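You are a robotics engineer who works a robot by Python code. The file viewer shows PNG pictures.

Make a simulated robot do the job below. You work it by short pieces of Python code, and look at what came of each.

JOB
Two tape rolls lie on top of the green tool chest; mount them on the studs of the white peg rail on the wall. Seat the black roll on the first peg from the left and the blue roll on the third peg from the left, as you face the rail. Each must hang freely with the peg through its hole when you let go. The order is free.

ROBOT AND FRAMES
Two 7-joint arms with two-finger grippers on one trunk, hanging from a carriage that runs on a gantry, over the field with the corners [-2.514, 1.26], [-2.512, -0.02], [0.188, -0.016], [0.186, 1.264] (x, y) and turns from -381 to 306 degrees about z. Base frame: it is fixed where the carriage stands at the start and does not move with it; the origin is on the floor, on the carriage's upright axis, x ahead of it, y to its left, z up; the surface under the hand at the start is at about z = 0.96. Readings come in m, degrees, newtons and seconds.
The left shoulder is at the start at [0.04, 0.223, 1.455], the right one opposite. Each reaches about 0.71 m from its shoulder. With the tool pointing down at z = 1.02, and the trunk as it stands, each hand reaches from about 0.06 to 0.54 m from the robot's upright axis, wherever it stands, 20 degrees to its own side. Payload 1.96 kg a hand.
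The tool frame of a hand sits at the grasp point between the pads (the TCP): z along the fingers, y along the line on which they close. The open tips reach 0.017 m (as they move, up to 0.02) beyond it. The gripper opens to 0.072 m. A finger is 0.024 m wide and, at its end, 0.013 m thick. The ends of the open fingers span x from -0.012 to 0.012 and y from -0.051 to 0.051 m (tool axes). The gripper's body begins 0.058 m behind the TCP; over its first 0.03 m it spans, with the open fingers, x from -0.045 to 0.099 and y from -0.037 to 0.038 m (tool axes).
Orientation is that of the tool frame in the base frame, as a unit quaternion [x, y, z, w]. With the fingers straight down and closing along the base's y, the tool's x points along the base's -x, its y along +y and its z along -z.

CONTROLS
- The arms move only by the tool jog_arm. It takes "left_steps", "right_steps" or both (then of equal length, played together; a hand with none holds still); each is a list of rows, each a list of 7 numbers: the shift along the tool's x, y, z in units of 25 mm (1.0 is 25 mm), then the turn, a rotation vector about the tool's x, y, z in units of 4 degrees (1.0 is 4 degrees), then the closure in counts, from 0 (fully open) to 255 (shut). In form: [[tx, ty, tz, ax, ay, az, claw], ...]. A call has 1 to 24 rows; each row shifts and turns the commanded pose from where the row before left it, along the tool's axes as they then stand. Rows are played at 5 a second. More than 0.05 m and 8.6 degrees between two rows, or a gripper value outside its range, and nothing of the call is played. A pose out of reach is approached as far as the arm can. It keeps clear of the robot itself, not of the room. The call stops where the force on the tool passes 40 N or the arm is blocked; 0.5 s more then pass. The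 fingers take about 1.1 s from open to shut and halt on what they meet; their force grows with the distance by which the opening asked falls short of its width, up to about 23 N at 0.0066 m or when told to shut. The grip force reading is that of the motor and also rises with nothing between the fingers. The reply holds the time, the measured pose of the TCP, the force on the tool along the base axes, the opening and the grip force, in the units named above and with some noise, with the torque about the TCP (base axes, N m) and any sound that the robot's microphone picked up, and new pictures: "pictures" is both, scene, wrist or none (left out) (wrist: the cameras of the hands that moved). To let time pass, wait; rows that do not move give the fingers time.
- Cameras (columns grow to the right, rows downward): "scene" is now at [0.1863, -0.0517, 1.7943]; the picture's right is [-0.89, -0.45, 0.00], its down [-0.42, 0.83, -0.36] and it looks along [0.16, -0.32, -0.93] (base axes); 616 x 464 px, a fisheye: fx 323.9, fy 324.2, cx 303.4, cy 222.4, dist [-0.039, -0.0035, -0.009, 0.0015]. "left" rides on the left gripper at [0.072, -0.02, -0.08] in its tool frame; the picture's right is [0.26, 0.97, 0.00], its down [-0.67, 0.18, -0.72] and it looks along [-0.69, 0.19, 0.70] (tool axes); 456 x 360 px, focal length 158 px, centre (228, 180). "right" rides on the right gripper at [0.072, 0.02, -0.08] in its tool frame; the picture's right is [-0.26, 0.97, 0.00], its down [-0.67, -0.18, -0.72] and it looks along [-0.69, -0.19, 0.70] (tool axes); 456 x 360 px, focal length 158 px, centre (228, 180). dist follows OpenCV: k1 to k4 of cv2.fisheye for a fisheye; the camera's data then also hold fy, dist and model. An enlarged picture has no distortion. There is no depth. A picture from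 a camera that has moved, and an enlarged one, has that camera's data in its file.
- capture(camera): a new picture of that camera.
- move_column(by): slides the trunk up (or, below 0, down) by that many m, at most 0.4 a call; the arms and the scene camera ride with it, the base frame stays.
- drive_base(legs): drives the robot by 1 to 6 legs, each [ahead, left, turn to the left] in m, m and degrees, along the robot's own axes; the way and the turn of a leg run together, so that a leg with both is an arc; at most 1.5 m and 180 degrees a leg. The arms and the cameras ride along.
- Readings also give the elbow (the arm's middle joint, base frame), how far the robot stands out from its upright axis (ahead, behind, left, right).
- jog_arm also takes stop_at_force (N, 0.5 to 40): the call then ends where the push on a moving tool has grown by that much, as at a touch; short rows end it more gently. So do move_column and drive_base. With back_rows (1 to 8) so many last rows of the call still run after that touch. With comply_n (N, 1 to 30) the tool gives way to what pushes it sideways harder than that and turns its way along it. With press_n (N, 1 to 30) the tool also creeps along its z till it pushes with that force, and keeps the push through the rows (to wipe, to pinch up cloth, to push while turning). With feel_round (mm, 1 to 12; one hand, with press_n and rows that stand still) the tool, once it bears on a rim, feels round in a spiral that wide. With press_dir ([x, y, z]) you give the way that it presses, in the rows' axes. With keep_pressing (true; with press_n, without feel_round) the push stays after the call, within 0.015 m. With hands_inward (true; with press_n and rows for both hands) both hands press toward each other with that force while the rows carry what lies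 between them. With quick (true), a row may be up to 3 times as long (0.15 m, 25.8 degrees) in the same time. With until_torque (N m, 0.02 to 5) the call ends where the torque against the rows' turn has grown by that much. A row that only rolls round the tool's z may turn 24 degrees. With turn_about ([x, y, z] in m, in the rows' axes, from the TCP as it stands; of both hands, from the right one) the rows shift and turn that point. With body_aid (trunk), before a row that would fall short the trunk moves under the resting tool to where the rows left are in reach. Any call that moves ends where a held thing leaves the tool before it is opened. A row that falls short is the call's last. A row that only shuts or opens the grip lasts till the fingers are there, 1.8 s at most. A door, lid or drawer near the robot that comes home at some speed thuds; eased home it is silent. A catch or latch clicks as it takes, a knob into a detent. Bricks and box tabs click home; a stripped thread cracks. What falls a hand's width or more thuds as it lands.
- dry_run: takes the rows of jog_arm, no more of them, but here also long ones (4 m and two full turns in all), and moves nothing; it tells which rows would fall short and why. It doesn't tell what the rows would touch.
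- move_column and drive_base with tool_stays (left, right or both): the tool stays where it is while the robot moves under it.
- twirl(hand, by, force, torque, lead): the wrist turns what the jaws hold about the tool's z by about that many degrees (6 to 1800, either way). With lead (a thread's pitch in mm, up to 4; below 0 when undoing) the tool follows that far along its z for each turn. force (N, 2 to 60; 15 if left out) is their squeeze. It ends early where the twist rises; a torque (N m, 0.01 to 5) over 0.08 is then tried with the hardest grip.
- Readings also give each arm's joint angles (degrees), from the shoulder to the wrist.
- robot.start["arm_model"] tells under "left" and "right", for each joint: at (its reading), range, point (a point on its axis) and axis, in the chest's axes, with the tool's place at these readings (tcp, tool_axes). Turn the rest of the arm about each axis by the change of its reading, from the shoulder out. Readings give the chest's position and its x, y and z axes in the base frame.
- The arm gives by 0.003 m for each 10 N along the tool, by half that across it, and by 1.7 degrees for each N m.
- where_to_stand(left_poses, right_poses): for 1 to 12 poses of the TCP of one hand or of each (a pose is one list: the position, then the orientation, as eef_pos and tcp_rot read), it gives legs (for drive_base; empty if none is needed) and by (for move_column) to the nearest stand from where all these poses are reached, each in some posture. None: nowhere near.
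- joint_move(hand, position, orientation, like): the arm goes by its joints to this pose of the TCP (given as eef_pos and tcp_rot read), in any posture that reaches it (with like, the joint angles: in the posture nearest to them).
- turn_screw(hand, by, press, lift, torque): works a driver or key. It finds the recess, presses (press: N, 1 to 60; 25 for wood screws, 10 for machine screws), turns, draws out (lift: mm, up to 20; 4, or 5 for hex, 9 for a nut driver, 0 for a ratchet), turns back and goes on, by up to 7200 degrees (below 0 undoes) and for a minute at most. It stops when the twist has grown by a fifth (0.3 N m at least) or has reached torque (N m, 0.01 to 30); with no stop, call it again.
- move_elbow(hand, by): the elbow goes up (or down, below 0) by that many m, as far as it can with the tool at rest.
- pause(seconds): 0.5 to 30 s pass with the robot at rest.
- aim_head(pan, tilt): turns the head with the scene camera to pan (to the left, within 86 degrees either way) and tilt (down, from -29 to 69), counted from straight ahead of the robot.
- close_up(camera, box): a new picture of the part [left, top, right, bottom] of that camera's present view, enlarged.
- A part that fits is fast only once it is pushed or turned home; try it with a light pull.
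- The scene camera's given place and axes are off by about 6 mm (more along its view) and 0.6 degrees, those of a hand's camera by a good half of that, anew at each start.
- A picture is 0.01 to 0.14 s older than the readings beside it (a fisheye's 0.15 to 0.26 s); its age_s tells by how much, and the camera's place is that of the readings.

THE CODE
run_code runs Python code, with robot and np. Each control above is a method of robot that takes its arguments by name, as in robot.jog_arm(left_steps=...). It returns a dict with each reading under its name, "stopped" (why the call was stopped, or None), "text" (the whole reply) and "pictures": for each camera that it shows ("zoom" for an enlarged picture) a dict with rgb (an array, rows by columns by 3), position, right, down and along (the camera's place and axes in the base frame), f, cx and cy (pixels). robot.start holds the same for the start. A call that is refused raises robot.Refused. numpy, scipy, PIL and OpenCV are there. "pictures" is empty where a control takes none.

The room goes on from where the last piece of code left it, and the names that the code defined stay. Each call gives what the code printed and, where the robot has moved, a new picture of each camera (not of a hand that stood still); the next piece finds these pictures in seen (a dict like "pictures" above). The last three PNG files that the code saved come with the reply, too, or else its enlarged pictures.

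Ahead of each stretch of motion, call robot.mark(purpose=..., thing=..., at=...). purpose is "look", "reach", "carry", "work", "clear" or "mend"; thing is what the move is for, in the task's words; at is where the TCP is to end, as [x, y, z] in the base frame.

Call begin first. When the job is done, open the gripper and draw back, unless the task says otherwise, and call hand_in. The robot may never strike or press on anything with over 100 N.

Request:
begin()

```text
The code runs in /workdir/runs/start0.
clock: 0.0
left_eef_pos: [0.3097, -0.0358, 1.433]
left_tcp_rot: [0.0, 1.0, 0.0, 0.0]
left_ft_force: [0.5, -1.0, -0.3]
left_ft_torque: [0.0, -0.01, -0.01]
left_gripper_width: 0.0721
left_gripper_force: 0.1
left_joint angles: [155.3, -7.7, 60.2, 91.3, 42.3, -63.2, 19.8]
left_elbow: [0.1587, 0.166, 1.6805]
right_eef_pos: [0.3193, -0.3691, 1.4613]
right_tcp_rot: [0.0, 1.0, 0.0, 0.001]
right_ft_force: [0.0, 0.2, -0.4]
right_ft_torque: [0.0, -0.01, 0.01]
right_gripper_width: 0.0719
right_gripper_force: 0.0
right_joint angles: [165.3, -7.7, -47.6, 104.5, -41.3, -65.3, -7.2]
right_elbow: [0.1247, -0.2069, 1.7029]
trunk travel left (down, up): [-0.778, 0.062]
robot x, y, heading: [0.004, 0.0001, 0.1]
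stands out: [0.365, 0.094, 0.28, 0.421]
chest position: [-0.0011, -0.0007, 1.4547]
chest axes: [[1.0, 0.0, 0.0], [0.0, 1.0, 0.0], [0.0, 0.0, 1.0]]
head pan, tilt: [-63.1, 68.8]
at 0 s; pictures: scene, right, left
```

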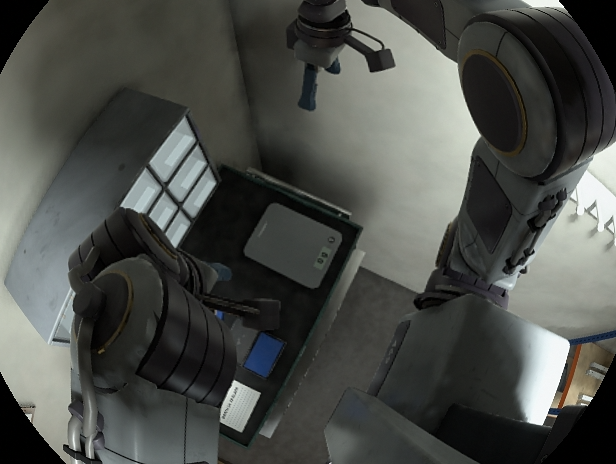

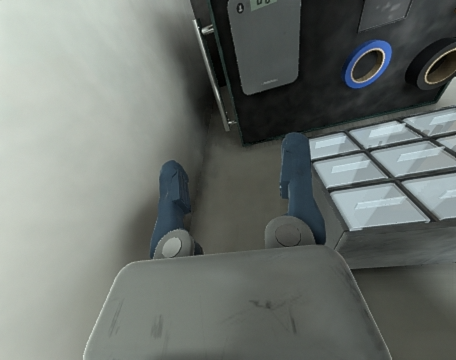

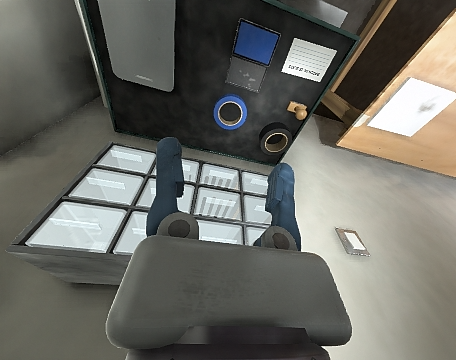

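```python
import json
s=robot.start
for k,v in s.items():
    if k not in('pictures','text'): print(k, v)
for c,p in s['pictures'].items():
    print(c,{k:(v if k!='rgb' else v.shape) for k,v in p.items()})
from PIL import Image
for c,p in s['pictures'].items():
    Image.fromarray(p['rgb']).resize((p['rgb'].shape[1]*2,p['rgb'].shape[0]*2),Image.LANCZOS).save(f'start_{c}.png')
```

```text
stopped None
clock 0.0
left_eef_pos [0.3097, -0.0358, 1.433]
left_tcp_rot [0.0, 1.0, 0.0, 0.0]
left_ft_force [0.5, -1.0, -0.3]
left_ft_torque [0.0, -0.01, -0.01]
left_gripper_width 0.0721
left_gripper_force 0.1
left_joint angles [155.3, -7.7, 60.2, 91.3, 42.3, -63.2, 19.8]
left_elbow [0.1587, 0.166, 1.6805]
right_eef_pos [0.3193, -0.3691, 1.4613]
right_tcp_rot [0.0, 1.0, 0.0, 0.001]
right_ft_force [0.0, 0.2, -0.4]
right_ft_torque [0.0, -0.01, 0.01]
right_gripper_width 0.0719
right_gripper_force 0.0
right_joint angles [165.3, -7.7, -47.6, 104.5, -41.3, -65.3, -7.2]
right_elbow [0.1247, -0.2069, 1.7029]
trunk travel left (down, up) [-0.778, 0.062]
robot x, y, heading [0.004, 0.0001, 0.1]
stands out [0.365, 0.094, 0.28, 0.421]
chest position [-0.0011, -0.0007, 1.4547]
chest axes [[1.0, 0.0, 0.0], [0.0, 1.0, 0.0], [0.0, 0.0, 1.0]]
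head pan, tilt [-63.1, 68.8]
arm_model {'left': {'at': [155.28, -7.66, 60.23, 91.32, 42.28, -63.23, 19.84], 'range': [[-66.0, 170.0], [-23.0, 147.0], [-147.0, 147.0], [2.0, 144.0], [-84.0, 84.0], [-115.0, 115.0], [-172.0, 172.0]], 'point': [[0.04, 0.1579, 0.0], [0.04, 0.2227, 0.0], [0.0724, 0.2123, 0.0704], [0.1592, 0.164, 0.2259], [0.2511, -0.015, 0.1827], [0.3094, -0.036, 0.1514], [0.3094, -0.036, 0.0964]], 'axis': [[0.0, -1.0, 0.0], [-0.9084, 0.0, 0.4182], [-0.4145, 0.1334, -0.9002], [0.8161, 0.4921, -0.3029], [0.4236, -0.1531, 0.8928], [-0.3394, -0.9406, -0.0003], [-0.0001, -0.0002, 1.0]], 'slides': [False, False, False, False, False, False, False], 'tcp': [0.3094, -0.036, -0.0216], 'tool_axes': [[-1.0, 0.0, -0.0001], [0.0, 1.0, 0.0002], [0.0001, 0.0002, -1.0]]}, 'right': {'at': [165.26, -7.7, -47.57, 104.48, -41.3, -65.29, -7.24], 'range': [[-66.0, 170.0], [-23.0, 147.0], [-147.0, 147.0], [2.0, 144.0], [-84.0, 84.0], [-115.0, 115.0], [-172.0, 172.0]], 'point': [[0.04, -0.1579, 0.0], [0.04, -0.2227, 0.0], [0.0597, -0.2122, 0.0749], [0.1245, -0.2081, 0.2476], [0.257, -0.3608, 0.209], [0.3196, -0.3689, 0.1801], [0.3196, -0.3689, 0.1251]], 'axis': [[0.0, -1.0, 0.0], [0.9671, 0.0, -0.2545], [0.2522, 0.134, 0.9584], [0.6908, 0.6686, -0.2753], [-0.4136, 0.053, -0.9089], [-0.1276, -0.9918, 0.0002], [0.0012, -0.0003, -1.0]], 'slides': [False, False, False, False, False, False, False], 'tcp': [0.3198, -0.3689, 0.0071], 'tool_axes': [[-1.0, 0.0015, -0.0012], [0.0015, 1.0, -0.0003], [0.0012, -0.0003, -1.0]]}}
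scene {'position': array([ 0.1863, -0.0517,  1.7943]), 'right': array([-0.8915, -0.4531,  0.    ]), 'down': array([-0.4223,  0.8309, -0.3624]), 'along': array([ 0.1642, -0.323 , -0.932 ]), 'f': 323.9, 'cx': 303.4, 'cy': 222.4, 'fy': 324.2, 'dist': array([-0.039 , -0.0035, -0.009 ,  0.0015]), 'model': 'fisheye', 'age_s': 0.251, 'rgb': (464, 616, 3)}
right {'position': array([ 0.2477, -0.3509,  1.5435]), 'right': array([2.635e-01, 9.647e-01, 8.000e-04]), 'down': array([ 0.6726, -0.1843,  0.7167]), 'along': array([ 0.6915, -0.1883, -0.6974]), 'f': 157.6, 'cx': 228.0, 'cy': 180.0, 'age_s': 0.033, 'rgb': (360, 456, 3)}
left {'position': array([ 0.2385, -0.0558,  1.5129]), 'right': array([-2.621e-01,  9.651e-01,  1.000e-04]), 'down': array([0.6738, 0.1829, 0.7158]), 'along': array([ 0.6908,  0.1877, -0.6983]), 'f': 157.6, 'cx': 228.0, 'cy': 180.0, 'age_s': 0.036, 'rgb': (360, 456, 3)}
at 0 s; pictures: start_scene.png, start_right.png, start_left.png
```

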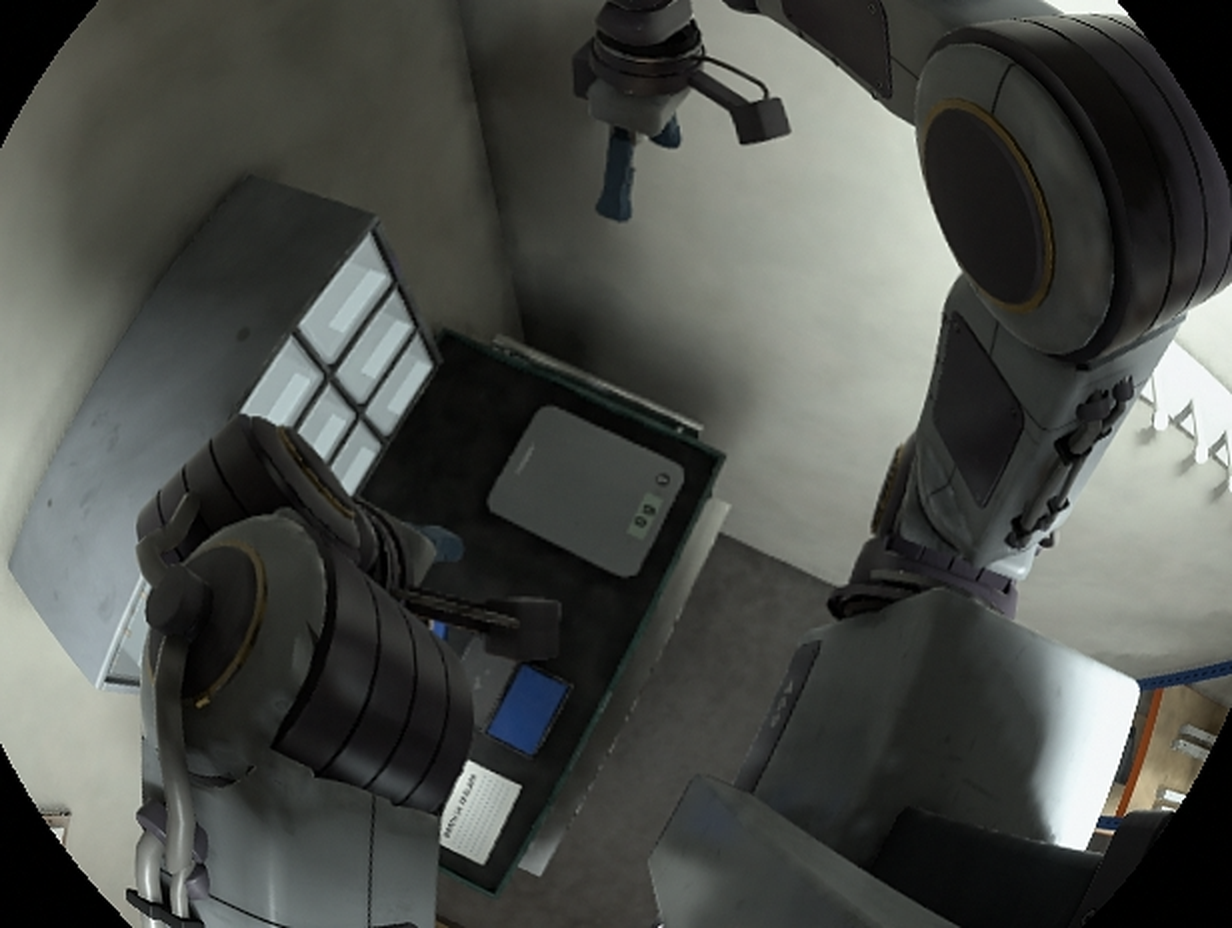

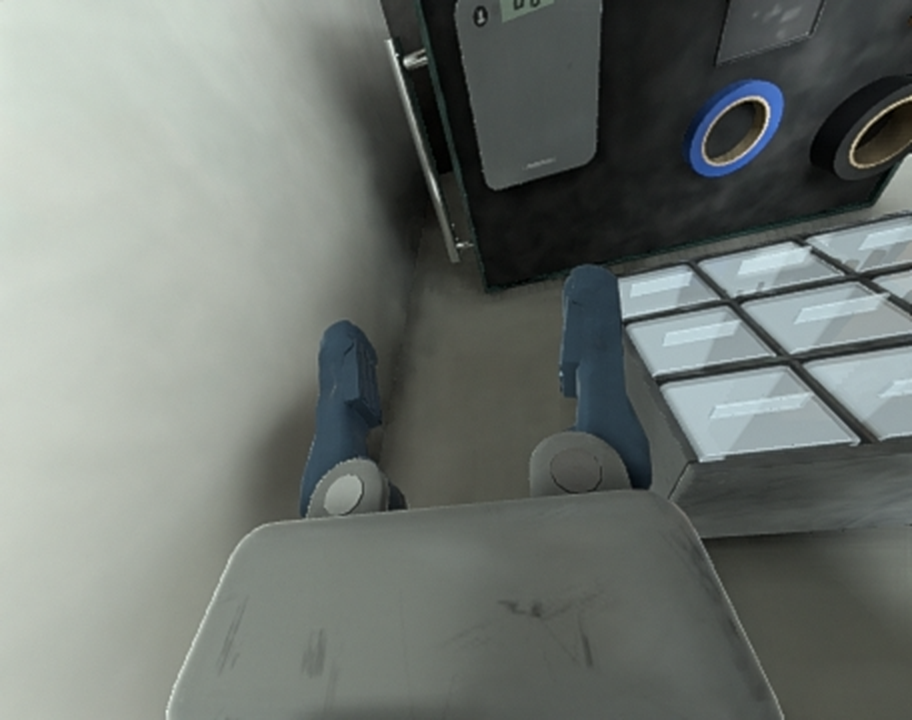

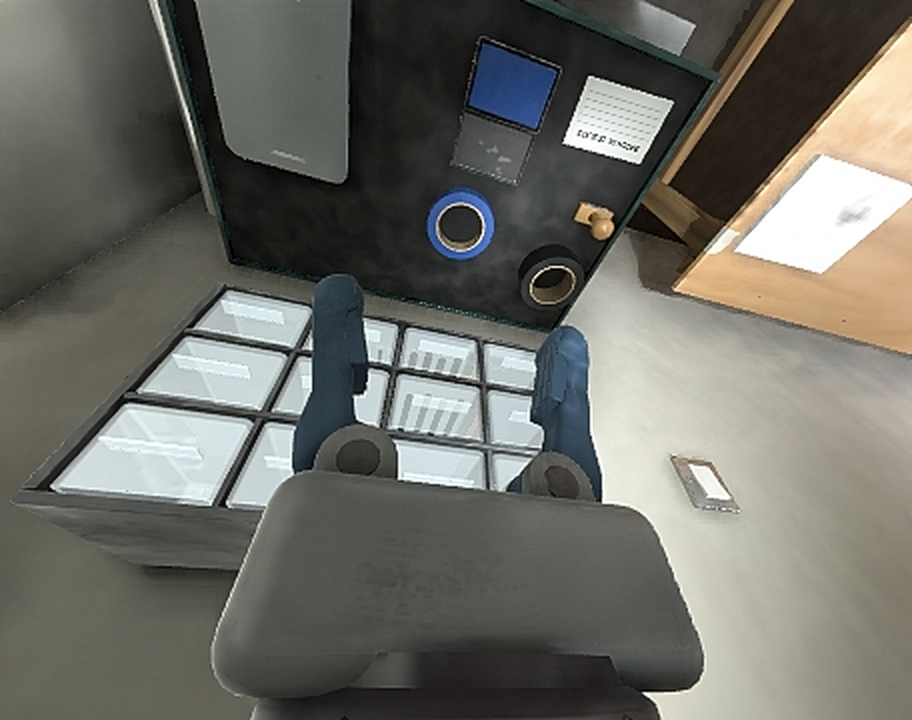

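```python
import cv2
from scipy.spatial.transform import Rotation as R
from scipy.optimize import least_squares
def ray(p,u,v):
    x=(u-p['cx'])/p['f']; y=(v-p['cy'])/p.get('fy',p['f'])
    if p.get('model')=='fisheye':
        td=np.hypot(x,y); k=p['dist']; t=td
        for i in range(20):
            t=t-(t*(1+k[0]*t**2+k[1]*t**4+k[2]*t**6+k[3]*t**8)-td)/(1+3*k[0]*t**2+5*k[1]*t**4+7*k[2]*t**6+9*k[3]*t**8)
        d=np.array([x/td*np.sin(t),y/td*np.sin(t),np.cos(t)]) if td>1e-9 else np.array([0,0,1.])
    else: d=np.array([x,y,1.])
    w=d[0]*np.array(p['right'])+d[1]*np.array(p['down'])+d[2]*np.array(p['along'])
    return np.array(p['position']),w/np.linalg.norm(w)
def proj(p,P):
    P=np.atleast_2d(P)-np.array(p['position'])
    X=P@np.array(p['right']);Y=P@np.array(p['down']);Z=P@np.array(p['along'])
    if p.get('model')=='fisheye':
        r=np.hypot(X,Y);t=np.arctan2(r,Z);k=p['dist']
        td=t*(1+k[0]*t**2+k[1]*t**4+k[2]*t**6+k[3]*t**8)
        x=X/r*td;y=Y/r*td
    else: x=X/Z;y=Y/Z
    return np.stack([p['cx']+p['f']*x,p['cy']+p.get('fy',p['f'])*y],1)
def hit(p,u,v,val,ax=2):
    o,d=ray(p,u,v); return o+d*(val-o[ax])/d[ax]
def tri(obs):
    A=np.zeros((3,3));b=np.zeros(3);rs=[]
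    for p,u,v in obs:
        o,d=ray(p,u,v);M=np.eye(3)-np.outer(d,d);A+=M;b+=M@o;rs.append((o,M))
    X=np.linalg.solve(A,b); return X,[float(np.linalg.norm(M@(X-o))) for o,M in rs]
def save(p,name,sc=1):
    im=Image.fromarray(p['rgb'] if isinstance(p,dict) else p)
    if sc!=1: im=im.resize((int(im.width*sc),int(im.height*sc)),Image.LANCZOS)
    im.save(name)
def zoom(cam,box):
    r=robot.close_up(camera=cam,box=box); return r['pictures']['zoom']
np.set_printoptions(precision=4,suppress=True)
zl=zoom('left',[200,80,320,170]); zr=zoom('right',[335,20,455,110]); zs=zoom('scene',[516,140,616,260])
for z in (zl,zr,zs): print({k:(v if k!='rgb' else v.shape) for k,v in z.items()})
save(zl,'zl.png');save(zr,'zr.png');save(zs,'zs.png')
```

```text
{'position': array([ 0.2385, -0.0558,  1.5129]), 'right': array([-0.2621,  0.9651,  0.0001]), 'down': array([0.6738, 0.1829, 0.7158]), 'along': array([ 0.6908,  0.1877, -0.6983]), 'f': 598.9, 'cx': 106.4, 'cy': 389.0, 'age_s': 0.036, 'rgb': (360, 456, 3)}
{'position': array([ 0.2477, -0.3509,  1.5435]), 'right': array([0.2635, 0.9647, 0.0008]), 'down': array([ 0.6726, -0.1843,  0.7167]), 'along': array([ 0.6915, -0.1883, -0.6974]), 'f': 598.9, 'cx': -406.6, 'cy': 617.0, 'age_s': 0.033, 'rgb': (360, 456, 3)}
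{'position': array([ 0.1863, -0.0517,  1.7943]), 'right': array([-0.8915, -0.4531,  0.    ]), 'down': array([-0.4223,  0.8309, -0.3624]), 'along': array([ 0.1642, -0.323 , -0.932 ]), 'f': 659.7, 'cx': -523.1, 'cy': 392.6, 'age_s': 0.251, 'rgb': (616, 616, 3)}
at 0 s; pictures: zl.png, zr.png, zs.png
```

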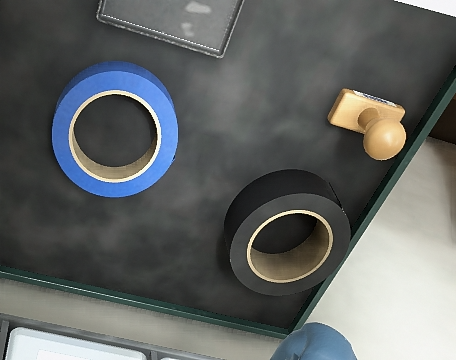

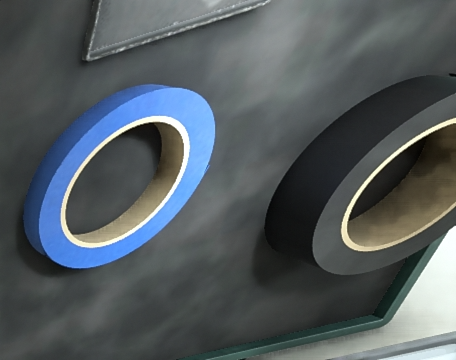

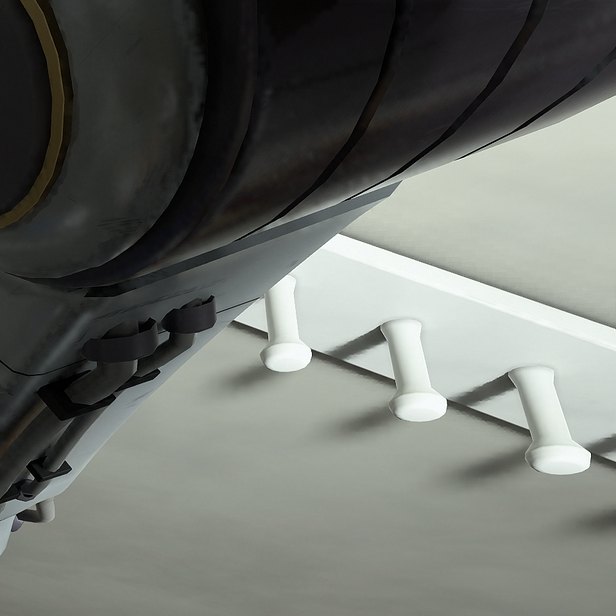

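```python
zlb=zoom('left',[200,88,262,136]); zlk=zoom('left',[246,114,308,162]); zrb=zoom('right',[332,34,404,92]); zrk=zoom('right',[384,30,456,96])
save(np.vstack([np.hstack([zlb['rgb'],zlk['rgb']]),np.hstack([zrb['rgb'],zrk['rgb']])]),'four.png',1.5)
print(tri([(zl,115,137),(zr,125,182)]))
print(tri([(zl,291,333),(zr,384,322)]))
print(tri([(zl,222,57),(zr,85,60)]))
```

```text
(array([0.4444, 0.0081, 0.9992]), [0.0013358158021416812, 0.0013358158021416723])
(array([0.6154, 0.2645, 0.992 ]), [0.0036828052935011122, 0.003682805293501265])
(array([0.4397, 0.1566, 0.6543]), [0.007763336540483185, 0.007763336540483043])
at 0 s; pictures: four.png
```

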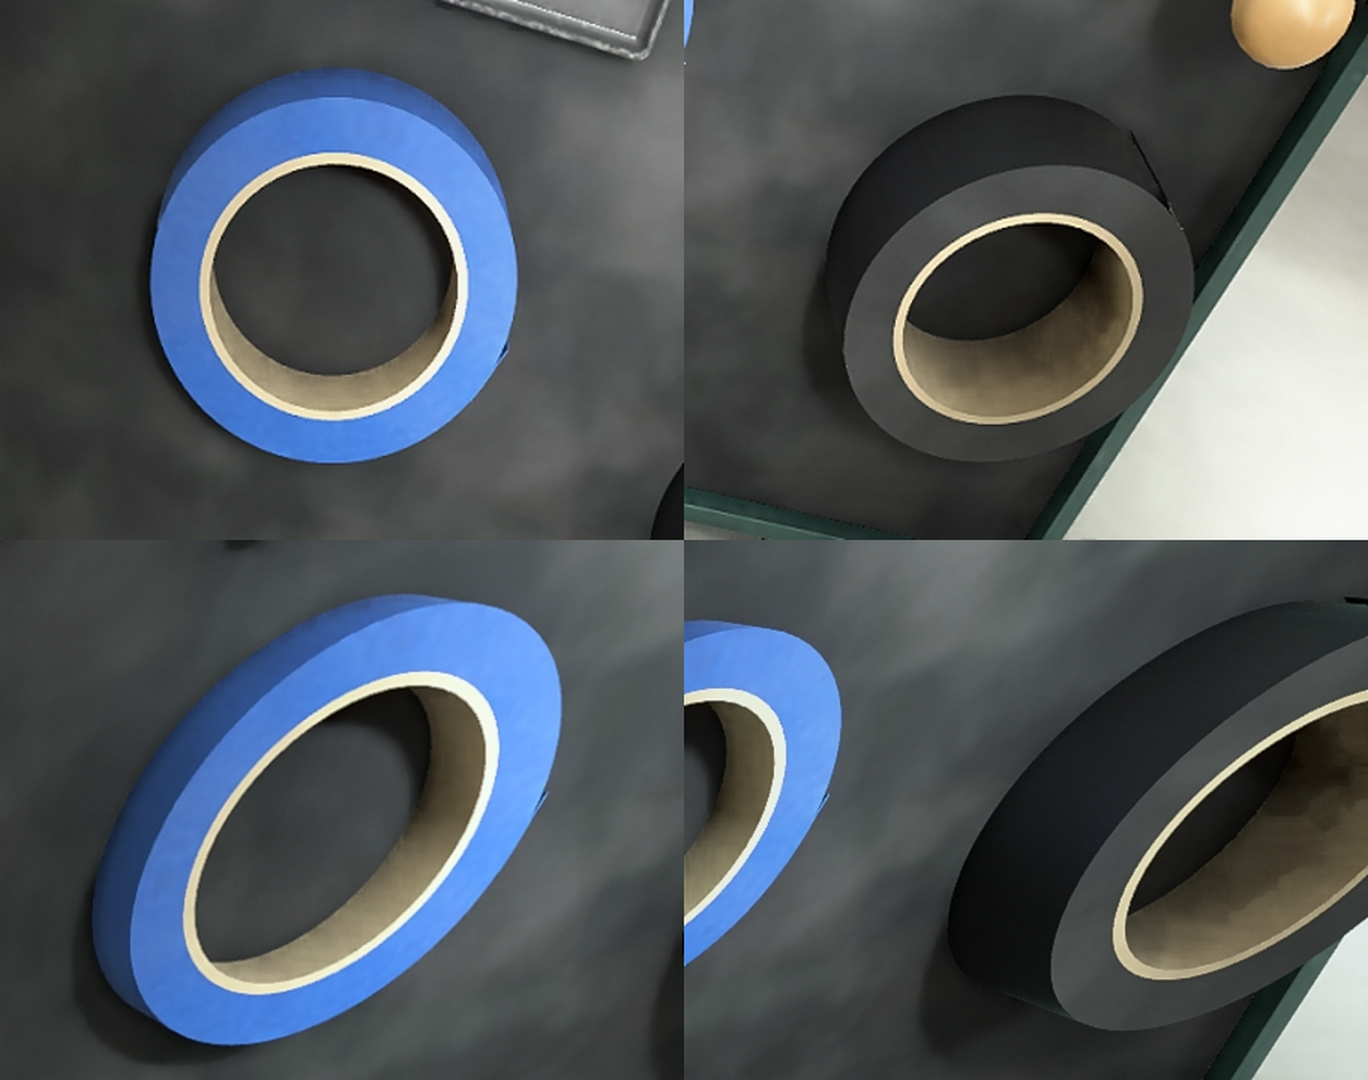

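```python
def q(pts,ox,oy): return [((u-ox+0.5)/1.5-0.5,(v-oy+0.5)/1.5-0.5) for u,v in pts]
blue=dict(
 out=[(zlb,q([(335,97),(151,280),(333,463),(517,280),(205,409),(463,409)],0,0)),(zrb,q([(561,710),(470,602),(131,950),(225,1045),(400,962)],0,540))],
 inn=[(zlb,q([(334,164),(211,287),(334,410),(457,287)],0,0)),(zrb,q([(425,686),(486,750),(196,915),(258,983)],0,540))],
 ob=[(zlb,q([(335,68),(230,104)],0,0)),(zrb,q([(400,594),(93,920)],0,540))],
 ib=[(zlb,q([(334,375)],0,0)),(zrb,q([(431,738),(232,962)],0,540))])
black=dict(
 out=[(zlk,q([(1060,165),(844,345),(980,461),(1195,285)],684,0)),(zrk,q([(1051,965),(1125,1030)],684,540))],
 inn=[(zlk,q([(1045,222),(903,338),(995,416),(1134,298)],684,0)),(zrk,q([(1126,928),(1170,971)],684,540))],
 ob=[(zlk,q([(1025,95),(826,270)],684,0)),(zrk,q([(948,930),(1305,601)],684,540))],
 ib=[(zlk,q([(970,340),(1060,303)],684,0)),(zrk,q([(1200,877),(1280,780)],684,540))])
def fitroll(D,x0):
    def res(x):
        cx,cy,zt,ro,ri,zb=x;r=[]
        for k,z,rad in(('out',zt,ro),('inn',zt,ri),('ob',zb,ro),('ib',zb,ri)):
            for p,pts in D[k]:
                for u,v in pts:
                    P=hit(p,u,v,z);r.append(np.hypot(P[0]-cx,P[1]-cy)-rad)
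        return np.array(r)
    o=least_squares(res,x0);print(o.x,np.round(o.fun*1000,1));return o.x
fb=fitroll(blue,[.444,.008,.99,.055,.038,.96]);fk=fitroll(black,[.5,.17,1.01,.055,.038,.96])
L0=s['pictures']['left'];R0=s['pictures']['right'];S0=s['pictures']['scene']
print('chest corners',[hit(L0,u/2,v/2,0.985) for u,v in[(230,263),(553,332),(718,78)]])
print([hit(S0,u/2,v/2,0.985) for u,v in[(445,331),(724,456),(497,892)]])
print('cab',tri([(L0,225/2,286/2),(S0,440/2,362/2)]),tri([(L0,18/2,498/2),(S0,375/2,216/2),(R0,688/2,464/2)]))
print('stamp',hit(zl,384,139,1.035),hit(zl,366,110,0.985))
```

```text
[0.4474 0.0092 0.9956 0.0548 0.0371 0.9725] [-1.7  0.1  1.  -1.   0.5  0.3  1.2  1.8  0.7  0.3 -3.7 -1.6  0.   0.7
 -1.1  1.2  1.   0.2 -0.2 -1.4 -1.2  1.8  1.3  0.3  0.2 -0.7]
[0.4915 0.1902 1.0273 0.0555 0.0363 0.9828] [-0.8 -0.4 -0.8 -0.3  0.3  0.2 -0.4 -0.1 -0.3  0.2 -0.1  0.7 -0.3 -0.7
  1.3  1.4 -1.2 -1.   2.   0.1]
chest corners [array([ 0.6243, -0.3779,  0.985 ]), array([0.6198, 0.2688, 0.985 ]), array([0.1873, 0.27  , 0.985 ])]
[array([ 0.6271, -0.3852,  0.985 ]), array([ 0.1807, -0.3893,  0.985 ]), array([0.179 , 0.2672, 0.985 ])]
cab (array([ 0.4922, -0.2569,  1.2066]), [0.0032603224400682956, 0.003260322440068368]) (array([ 0.4858, -0.2541,  1.4447]), [0.002818334468782678, 0.004066969841790362, 0.002122510884197008])
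stamp [0.3766 0.212  1.035 ] [0.3732 0.2107 0.985 ]
at 0 s; pictures: none, as the robot has not moved
```

```python
print('floor/wall',hit(S0,725/2,535/2,0),hit(S0,830/2,583/2,0))
print('cab top',[hit(S0,u/2,v/2,1.44) for u,v in[(375,216),(248,175),(10,568),(100,686)]])
print('cab front from L0',[hit(L0,u/2,v/2,0.49,0) for u,v in[(225,286),(18,498),(400,324),(481,342),(540,355),(492,490),(262,425)]])
z1=zoom('scene',[0,60,240,360]); z2=zoom('scene',[270,0,410,130]); z3=zoom('left',[190,140,330,260])
save(z1,'z1.png');save(z2,'z2.png');save(z3,'z3.png',1.5)
```

```text
floor/wall [ 0.0738 -0.5798  0.    ] [-0.2725 -0.5835  0.    ]
cab top [array([ 0.4922, -0.2616,  1.44  ]), array([ 0.6574, -0.2608,  1.44  ]), array([0.6485, 0.1541, 1.44  ]), array([0.485 , 0.1503, 1.44  ])]
cab front from L0 [array([ 0.49  , -0.251 ,  1.2122]), array([ 0.49  , -0.2558,  1.4412]), array([ 0.49  , -0.0576,  1.2158]), array([0.49  , 0.0453, 1.2185]), array([0.49  , 0.1264, 1.2204]), array([0.49  , 0.0442, 1.4049]), array([ 0.49  , -0.1493,  1.3731])]
at 0 s; pictures: z1.png, z2.png, z3.png
```

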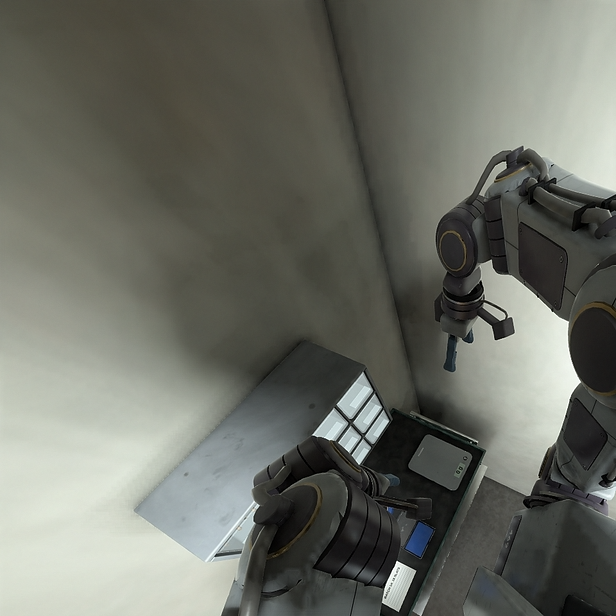

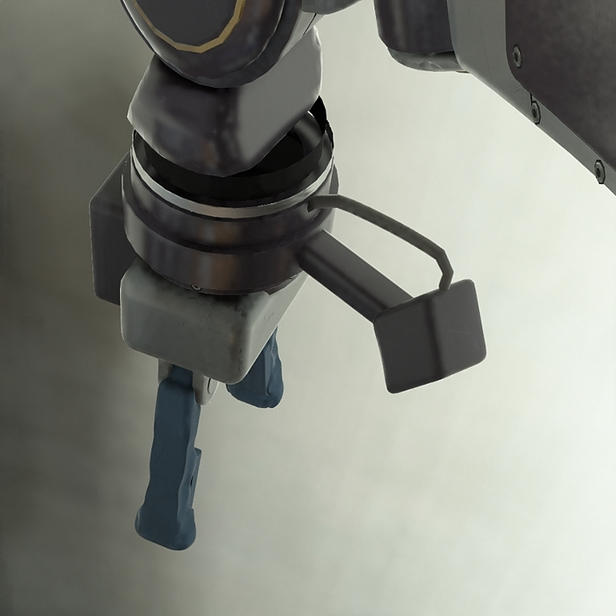

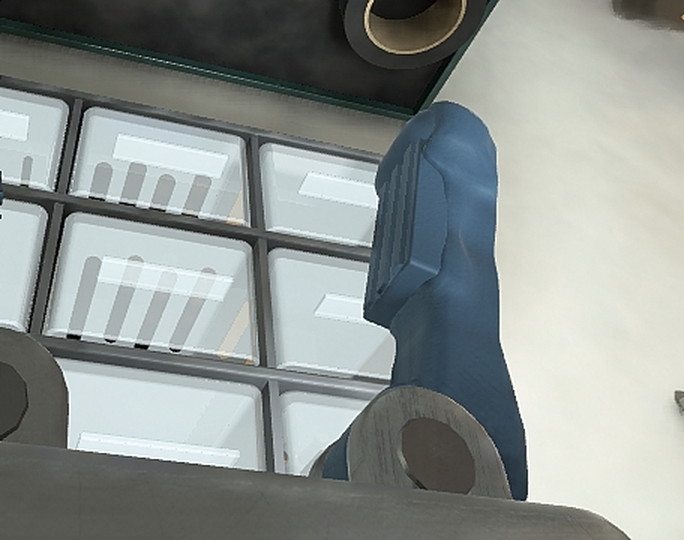

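```python
for (bu,bv),(tu,tv) in [((280,284),(287,358)),((402,328),(419,408)),((532,376),(559,460))]:
    B=hit(zs,bu,bv,-0.563,1); T=hit(zs,tu,tv,B[0],0); print(B,T,T-B)
print('head dia',np.linalg.norm(hit(zs,389,404,-0.5,1)-hit(zs,447,407,-0.5,1)))
print('rail top',hit(zs,330,250,-0.563,1),hit(zs,610,347,-0.563,1),'bottom',hit(zs,235,320,-0.563,1),hit(zs,610,458,-0.563,1))
AM=s['arm_model']
def fk(h,qd):
    m=AM[h];Rm=np.eye(3);t=np.zeros(3);pts=[]
    for i in range(7):
        p=np.array(m['point'][i]);a=np.array(m['axis'][i]);a=a/np.linalg.norm(a)
        pts.append(Rm@p+t)
        Ri=R.from_rotvec(a*np.radians(qd[i]-m['at'][i])).as_matrix()
        t=Rm@(p-Ri@p)+t;Rm=Rm@Ri
    return Rm@np.array(m['tcp'])+t,Rm@np.array(m['tool_axes']).T,np.array(pts)
for h in('left','right'):
    print(fk(h,[0]*7))
    print(fk(h,[0,0,0,90,0,0,0]))
```

```text
[-0.2442 -0.563   1.3533] [-0.2442 -0.4891  1.3616] [0.     0.0739 0.0083]
[-0.3274 -0.563   1.3534] [-0.3274 -0.4882  1.3625] [0.     0.0748 0.0091]
[-0.4123 -0.563   1.3527] [-0.4123 -0.4897  1.3618] [0.     0.0733 0.0091]
head dia 0.023984172708504947
rail top [-0.2352 -0.563   1.3933] [-0.4041 -0.563   1.3941] bottom [-0.2587 -0.563   1.3065] [-0.5207 -0.563   1.3086]
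(array([ 0.0399,  0.2226, -0.7069]), array([[-1.    ,  0.0001,  0.0001],
       [ 0.0001,  1.    , -0.0001],
       [-0.0001, -0.0001, -1.    ]]), array([[ 0.04  ,  0.1579,  0.    ],
       [ 0.04  ,  0.2227,  0.    ],
       [ 0.04  ,  0.2227, -0.0782],
       [ 0.0122,  0.2227, -0.2606],
       [ 0.0399,  0.2227, -0.4645],
       [ 0.0399,  0.2227, -0.5339],
       [ 0.0399,  0.2227, -0.5889]]))
(array([-0.4342,  0.2227, -0.2883]), array([[-0.0001,  0.    , -1.    ],
       [ 0.0001,  1.    ,  0.    ],
       [ 1.    , -0.0001, -0.0001]]), array([[ 0.04  ,  0.1579,  0.    ],
       [ 0.04  ,  0.2227,  0.    ],
       [ 0.04  ,  0.2227, -0.0782],
       [ 0.0122,  0.2227, -0.2606],
       [-0.1918,  0.2227, -0.2884],
       [-0.2612,  0.2227, -0.2883],
       [-0.3162,  0.2227, -0.2883]]))
(array([ 0.0401, -0.2226, -0.7069]), array([[-1.    , -0.0001,  0.0002],
       [-0.0001,  1.    , -0.    ],
       [-0.0002, -0.    , -1.    ]]), array([[ 0.04  , -0.1579,  0.    ],
       [ 0.04  , -0.2227,  0.    ],
       [ 0.04  , -0.2227, -0.0782],
       [ 0.0122, -0.2227, -0.2606],
       [ 0.04  , -0.2226, -0.4645],
       [ 0.0401, -0.2227, -0.5339],
       [ 0.04  , -0.2227, -0.5889]]))
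(array([-0.4341, -0.2227, -0.2885]), array([[-0.0002, -0.0001, -1.    ],
       [-0.0002,  1.    , -0.0001],
       [ 1.    ,  0.0002, -0.0002]]), array([[ 0.04  , -0.1579,  0.    ],
       [ 0.04  , -0.2227,  0.    ],
       [ 0.04  , -0.2227, -0.0782],
       [ 0.0122, -0.2227, -0.2606],
       [-0.1917, -0.2226, -0.2884],
       [-0.2611, -0.2227, -0.2884],
       [-0.3161, -0.2227, -0.2884]]))
at 0 s; pictures: none, as the robot has not moved
```

```python
from scipy.spatial.transform import Slerp
from scipy.interpolate import CubicSpline
last=dict(s)
def pose(h,r=None):
    r=r or last
    return np.array(r[h+'_eef_pos']),R.from_quat(r[h+'_tcp_rot'])
def show(r):
    global last
    last=r
    for k,v in r.items():
        if k not in('pictures','text','arm_model'): print(k,v)
def rows_from(p0,R0_,poses,claws):
    rows=[];p=p0;Rc=R0_
    for (pn,Rn),c in zip(poses,claws):
        dt=Rc.inv().apply(pn-p)/0.025;dr=np.degrees((Rc.inv()*Rn).as_rotvec())/4
        rows.append([float(x) for x in (*dt,*dr)]+[float(c)]);p=pn;Rc=Rn
    return rows
def ease(n,k=0.6):
    t=np.arange(1,n+1)/n;return (1-k)*t+k*(3*t**2-2*t**3)
def bez(P,t):
    P=[np.array(p,float) for p in P]
    while len(P)>1:P=[(1-t)*a+t*b for a,b in zip(P[:-1],P[1:])]
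    return P[0]
def path(h,ctrl,R1,n,c0,c1=None,k=0.6,start=None,rend=1.0):
    p0,Ra=start or pose(h);R1=Ra if R1 is None else R1
    sl=Slerp([0,1],R.concatenate([Ra,R1]));T=ease(n,k);c1=c0 if c1 is None else c1
    poses=[(bez([p0]+list(ctrl),t),sl(min(1,t/rend))) for t in T]
    return rows_from(p0,Ra,poses,[round(c0+(c1-c0)*t) for t in T])
def mx(rows):
    a=np.array(rows);return np.linalg.norm(a[:,:3],axis=1).max()*.025,np.linalg.norm(a[:,3:6],axis=1).max()*4
def Rof(y,z):
    y=np.array(y,float);z=np.array(z,float);z/=np.linalg.norm(z);y-=z*(y@z);y/=np.linalg.norm(y)
    return R.from_matrix(np.stack([np.cross(y,z),y,z],1))
def ik(h,p,Rt,q0,chest):
    # p,Rt in base; chest=(pos,heading)
    Rc=R.from_euler('z',chest[1],degrees=True);pl=Rc.inv().apply(p-chest[0]);Rl=Rc.inv()*Rt
    rg=np.array(AM[h]['range'])
    def f(qq):
        a,b,_=fk(h,qq);return np.r_[(a-pl)*100,(R.from_matrix(b)*Rl.inv()).as_rotvec()*20,(qq-q0)*0.002]
    o=least_squares(f,np.clip(q0,rg[:,0]+.1,rg[:,1]-.1),bounds=(rg[:,0],rg[:,1]))
    return o.x,np.linalg.norm(o.fun[:6]),Rc.apply(fk(h,o.x)[2])+chest[0]
aL=np.radians(-25);dL=np.array([np.cos(aL),np.sin(aL),0]);RgL=Rof(dL,[0,0,-1])
aR=np.radians(0);dR=np.array([np.cos(aR),np.sin(aR),0]);RgR=Rof(-dR,[0,0,-1])
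cK=np.array([.500,.198,.96]);cB=np.array([.452,.011,.96])
gL=cK-dL*.0475+[0,0,.027];gR=cB-dR*.047+[0,0,.022]
for h,g,Rg in(('left',gL,RgL),('right',gR,RgR)):
    p0,Ra=pose(h);p0=p0-[0,0,.13];qq=np.array(s[h+'_joint angles']);sl=Slerp([0,1],R.concatenate([Ra,Rg]))
    for t in np.linspace(0.1,1,10):
        qq,e,pts=ik(h,p0+(g-p0)*t,sl(t),qq,(np.array([0,0,1.325]),0))
    print(h,qq.round(),e,pts[3])
up=np.array([0,0,.13])
lr=path('left',[[.33,.2,1.3],gL+up],RgL,20,0,80);rr=path('right',[[.33,-.1,1.3],gR+up],RgR,20,0,80)
print(mx(lr),mx(rr))
print(robot.dry_run(left_steps=lr,right_steps=rr)['text'])
RhL=Rof([0,0,1],[0,-1,0]);RhR=Rof([0,0,-1],[0,-1,0])
w=robot.where_to_stand(left_poses=[[-.244,-.535,1.28,*RhL.as_quat()],[-.244,-.42,1.28,*RhL.as_quat()]],right_poses=[[-.412,-.535,1.28,*RhR.as_quat()],[-.412,-.42,1.28,*RhR.as_quat()]])
print(w['text'])
```

```text
left [ 109.   -1.   -0.   79.   -0.  -30. -114.] 0.0003203196655123394 [0.2957 0.2192 1.3824]
right [104. -23.  26.  70.  23. -32. -74.] 0.0019765982479611906 [ 0.274  -0.1097  1.3586]
(np.float64(0.028419657297962805), np.float64(7.457750000000003)) (np.float64(0.03458495841838034), np.float64(5.836503715627591))
every row is in reach
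legs: [[-0.1511, -0.0137, 0.0], [0.0, 0.0, -90.0]]
by: 0.0
at 0 s; pictures: scene
```

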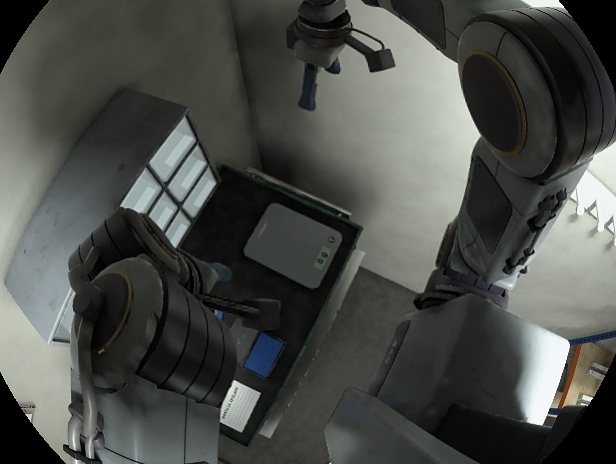

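```python
preL=gL+[-.025,0,.095];preR=gR+[-.02,0,.08]
robot.mark(purpose='reach',thing='black roll and blue roll',at=preL.tolist())
r=robot.move_column(by=-0.13);last=r;print(r['stopped'],r['chest position'])
lr=path('left',[[.35,.2,1.22],preL],RgL,20,0,75);rr=path('right',[[.34,-.06,1.22],preR],RgR,20,0,75)
d=robot.dry_run(left_steps=lr,right_steps=rr)['text'];print(d,mx(lr),mx(rr))
if r['stopped'] is None and d.startswith('every'):
    r=robot.jog_arm(left_steps=lr,right_steps=rr);show(r)
```

```text
None [0.0004, 0.0001, 1.3245]
right hand would fall short: row 6, 7 (row 6: the arm would meet the robot's body; short by 0.029 m and 5.0 degrees; the last pose is in reach with the trunk moved by 0.05 m; with body_aid the robot looks for a place from which the rows are in reach) (np.float64(0.024779418290871654), np.float64(7.457750000000003)) (np.float64(0.032696406499564123), np.float64(5.836503715627591))
at 2 s; pictures: scene, right, left
```

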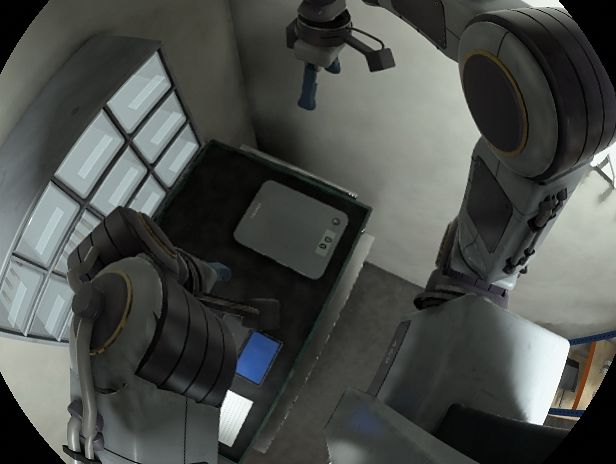

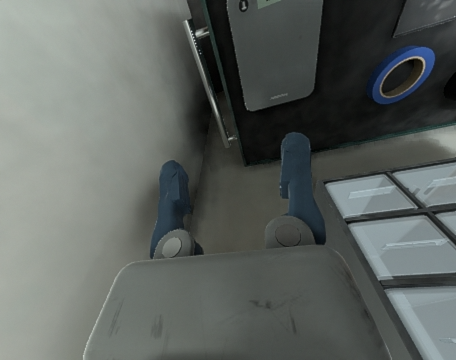

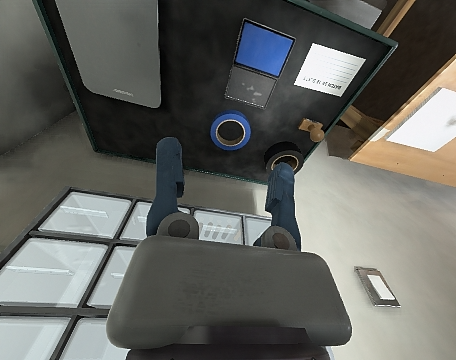

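```python
S1,L1,R1=seen['scene'],seen['left'],seen['right']
zs1=zoom('scene',[516,100,616,220]);save(zs1,'zs1.png')
print('cab',tri([(L0,225/2,286/2),(S0,440/2,362/2),(L1,69,188),(R1,320,181),(S1,203,146)]),tri([(S0,375/2,216/2),(S1,161,40),(L0,18/2,498/2)]))
print(tri([(S0,50,343),(S1,0,334)]))
for ctrl in ([[.35,-.3,1.17],[.37,-.05,1.12],preR],[[.35,-.2,1.14],preR],[[.35,-.3,1.12],preR]):
    rr=path('right',ctrl,RgR,20,0,75)
    print(robot.dry_run(left_steps=lr,right_steps=rr)['text'],mx(rr))
```

```text
cab (array([ 0.4824, -0.2495,  1.2216]), [0.004030540311957522, 0.004186160660952547, 0.0018982860224160249, 0.0018456603674311366, 0.002943144039863654]) (array([ 0.4951, -0.2629,  1.4412]), [0.003086585269599013, 0.005035182586311781, 0.0030502208269424466])
(array([0.5461, 0.192 , 1.3673]), [0.00025810816345135705, 0.0002581081634513184])
every row is in reach (np.float64(0.03491122652646941), np.float64(5.836503715627591))
every row is in reach (np.float64(0.03066653028978347), np.float64(5.836503715627591))
every row is in reach (np.float64(0.031845301280898616), np.float64(5.836503715627591))
at 2 s; pictures: scene, zs1.png
```

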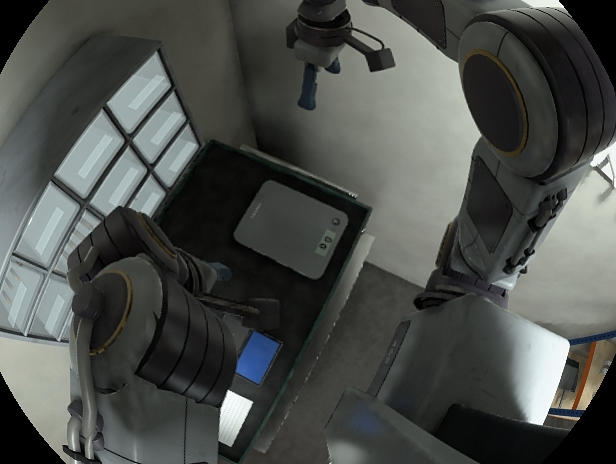

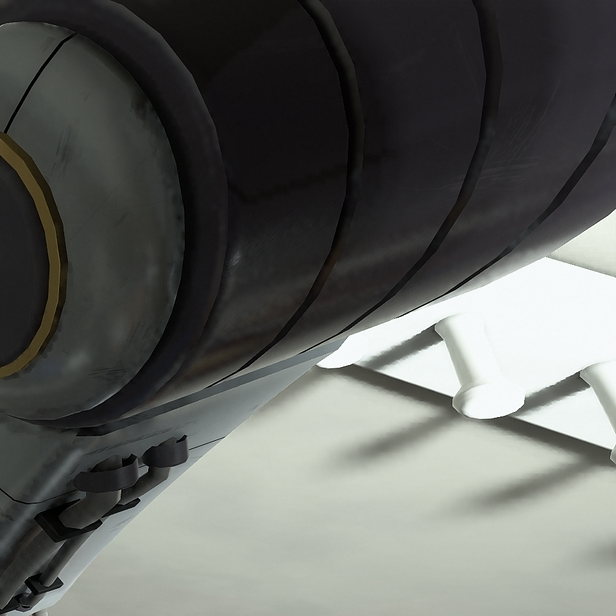

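```python
print(tri([(zs,419,408),(zs1,490,403)]))
rr=path('right',[[.35,-.2,1.14],preR],RgR,20,0,75)
r=robot.jog_arm(left_steps=lr,right_steps=rr);show(r)
```

```text
(array([-0.2509, -0.457 ,  1.391 ]), [0.031604156140469804, 0.031604156140469755])
stopped None
clock 7.1
left_eef_pos [0.4324, 0.2188, 1.0819]
left_tcp_rot [0.843, 0.539, -0.001, 0.0]
left_ft_force [-0.3, 0.2, -0.8]
left_ft_torque [0.03, -0.03, 0.02]
left_gripper_width 0.051
left_gripper_force 0.0
left_joint angles [128.7, 4.1, 6.4, 95.7, 9.0, -33.1, -119.0]
left_elbow [0.2599, 0.2364, 1.4674]
right_eef_pos [0.3847, 0.0111, 1.0608]
right_tcp_rot [-0.706, 0.708, -0.002, -0.001]
right_ft_force [-0.5, 0.2, -0.2]
right_ft_torque [0.02, -0.01, -0.05]
right_gripper_width 0.0501
right_gripper_force 0.0
right_joint angles [121.2, -19.0, 34.5, 85.3, 24.8, -33.8, -70.3]
right_elbow [0.2587, -0.1228, 1.4337]
left joints allow a turn about the tool's z of [80.0, -320.0]
right joints allow a turn about the tool's z of [270.0, -110.0]
trunk travel left (down, up) [-0.648, 0.192]
robot x, y, heading [0.004, 0.0001, 0.1]
stands out [0.476, 0.094, 0.317, 0.287]
chest position [0.0004, 0.0001, 1.3249]
chest axes [[1.0, 0.0, 0.0], [0.0, 1.0, 0.0], [0.0, 0.0, 1.0]]
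head pan, tilt [-63.1, 68.8]
at 7 s; pictures: scene, right, left
```

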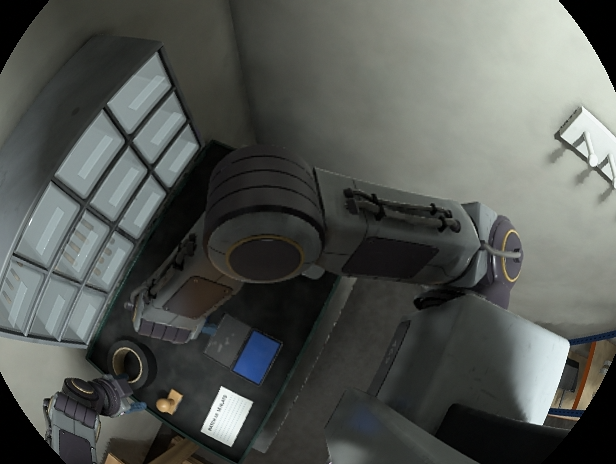

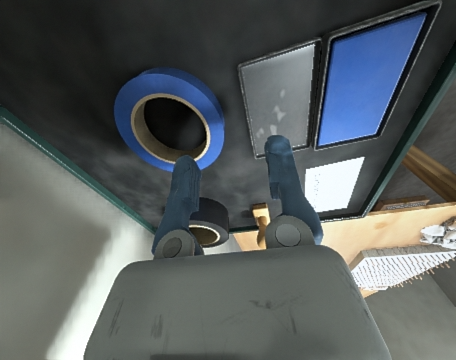

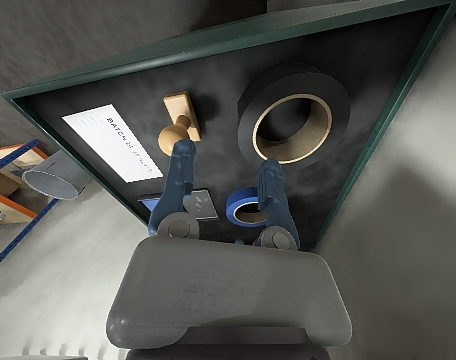

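```python
S2,L2,R2=seen['scene'],seen['left'],seen['right']
zk2=zoom('left',[215,55,367,175]);zb2=zoom('right',[95,60,247,180]);zs2=zoom('scene',[526,95,616,195]);zs3=zoom('scene',[30,300,190,460])
save(np.hstack([zk2['rgb'],zb2['rgb']]),'two.png',2);save(zs2,'zs2.png');save(zs3,'zs3.png')
```

```text
at 7 s; pictures: two.png, zs2.png, zs3.png
```

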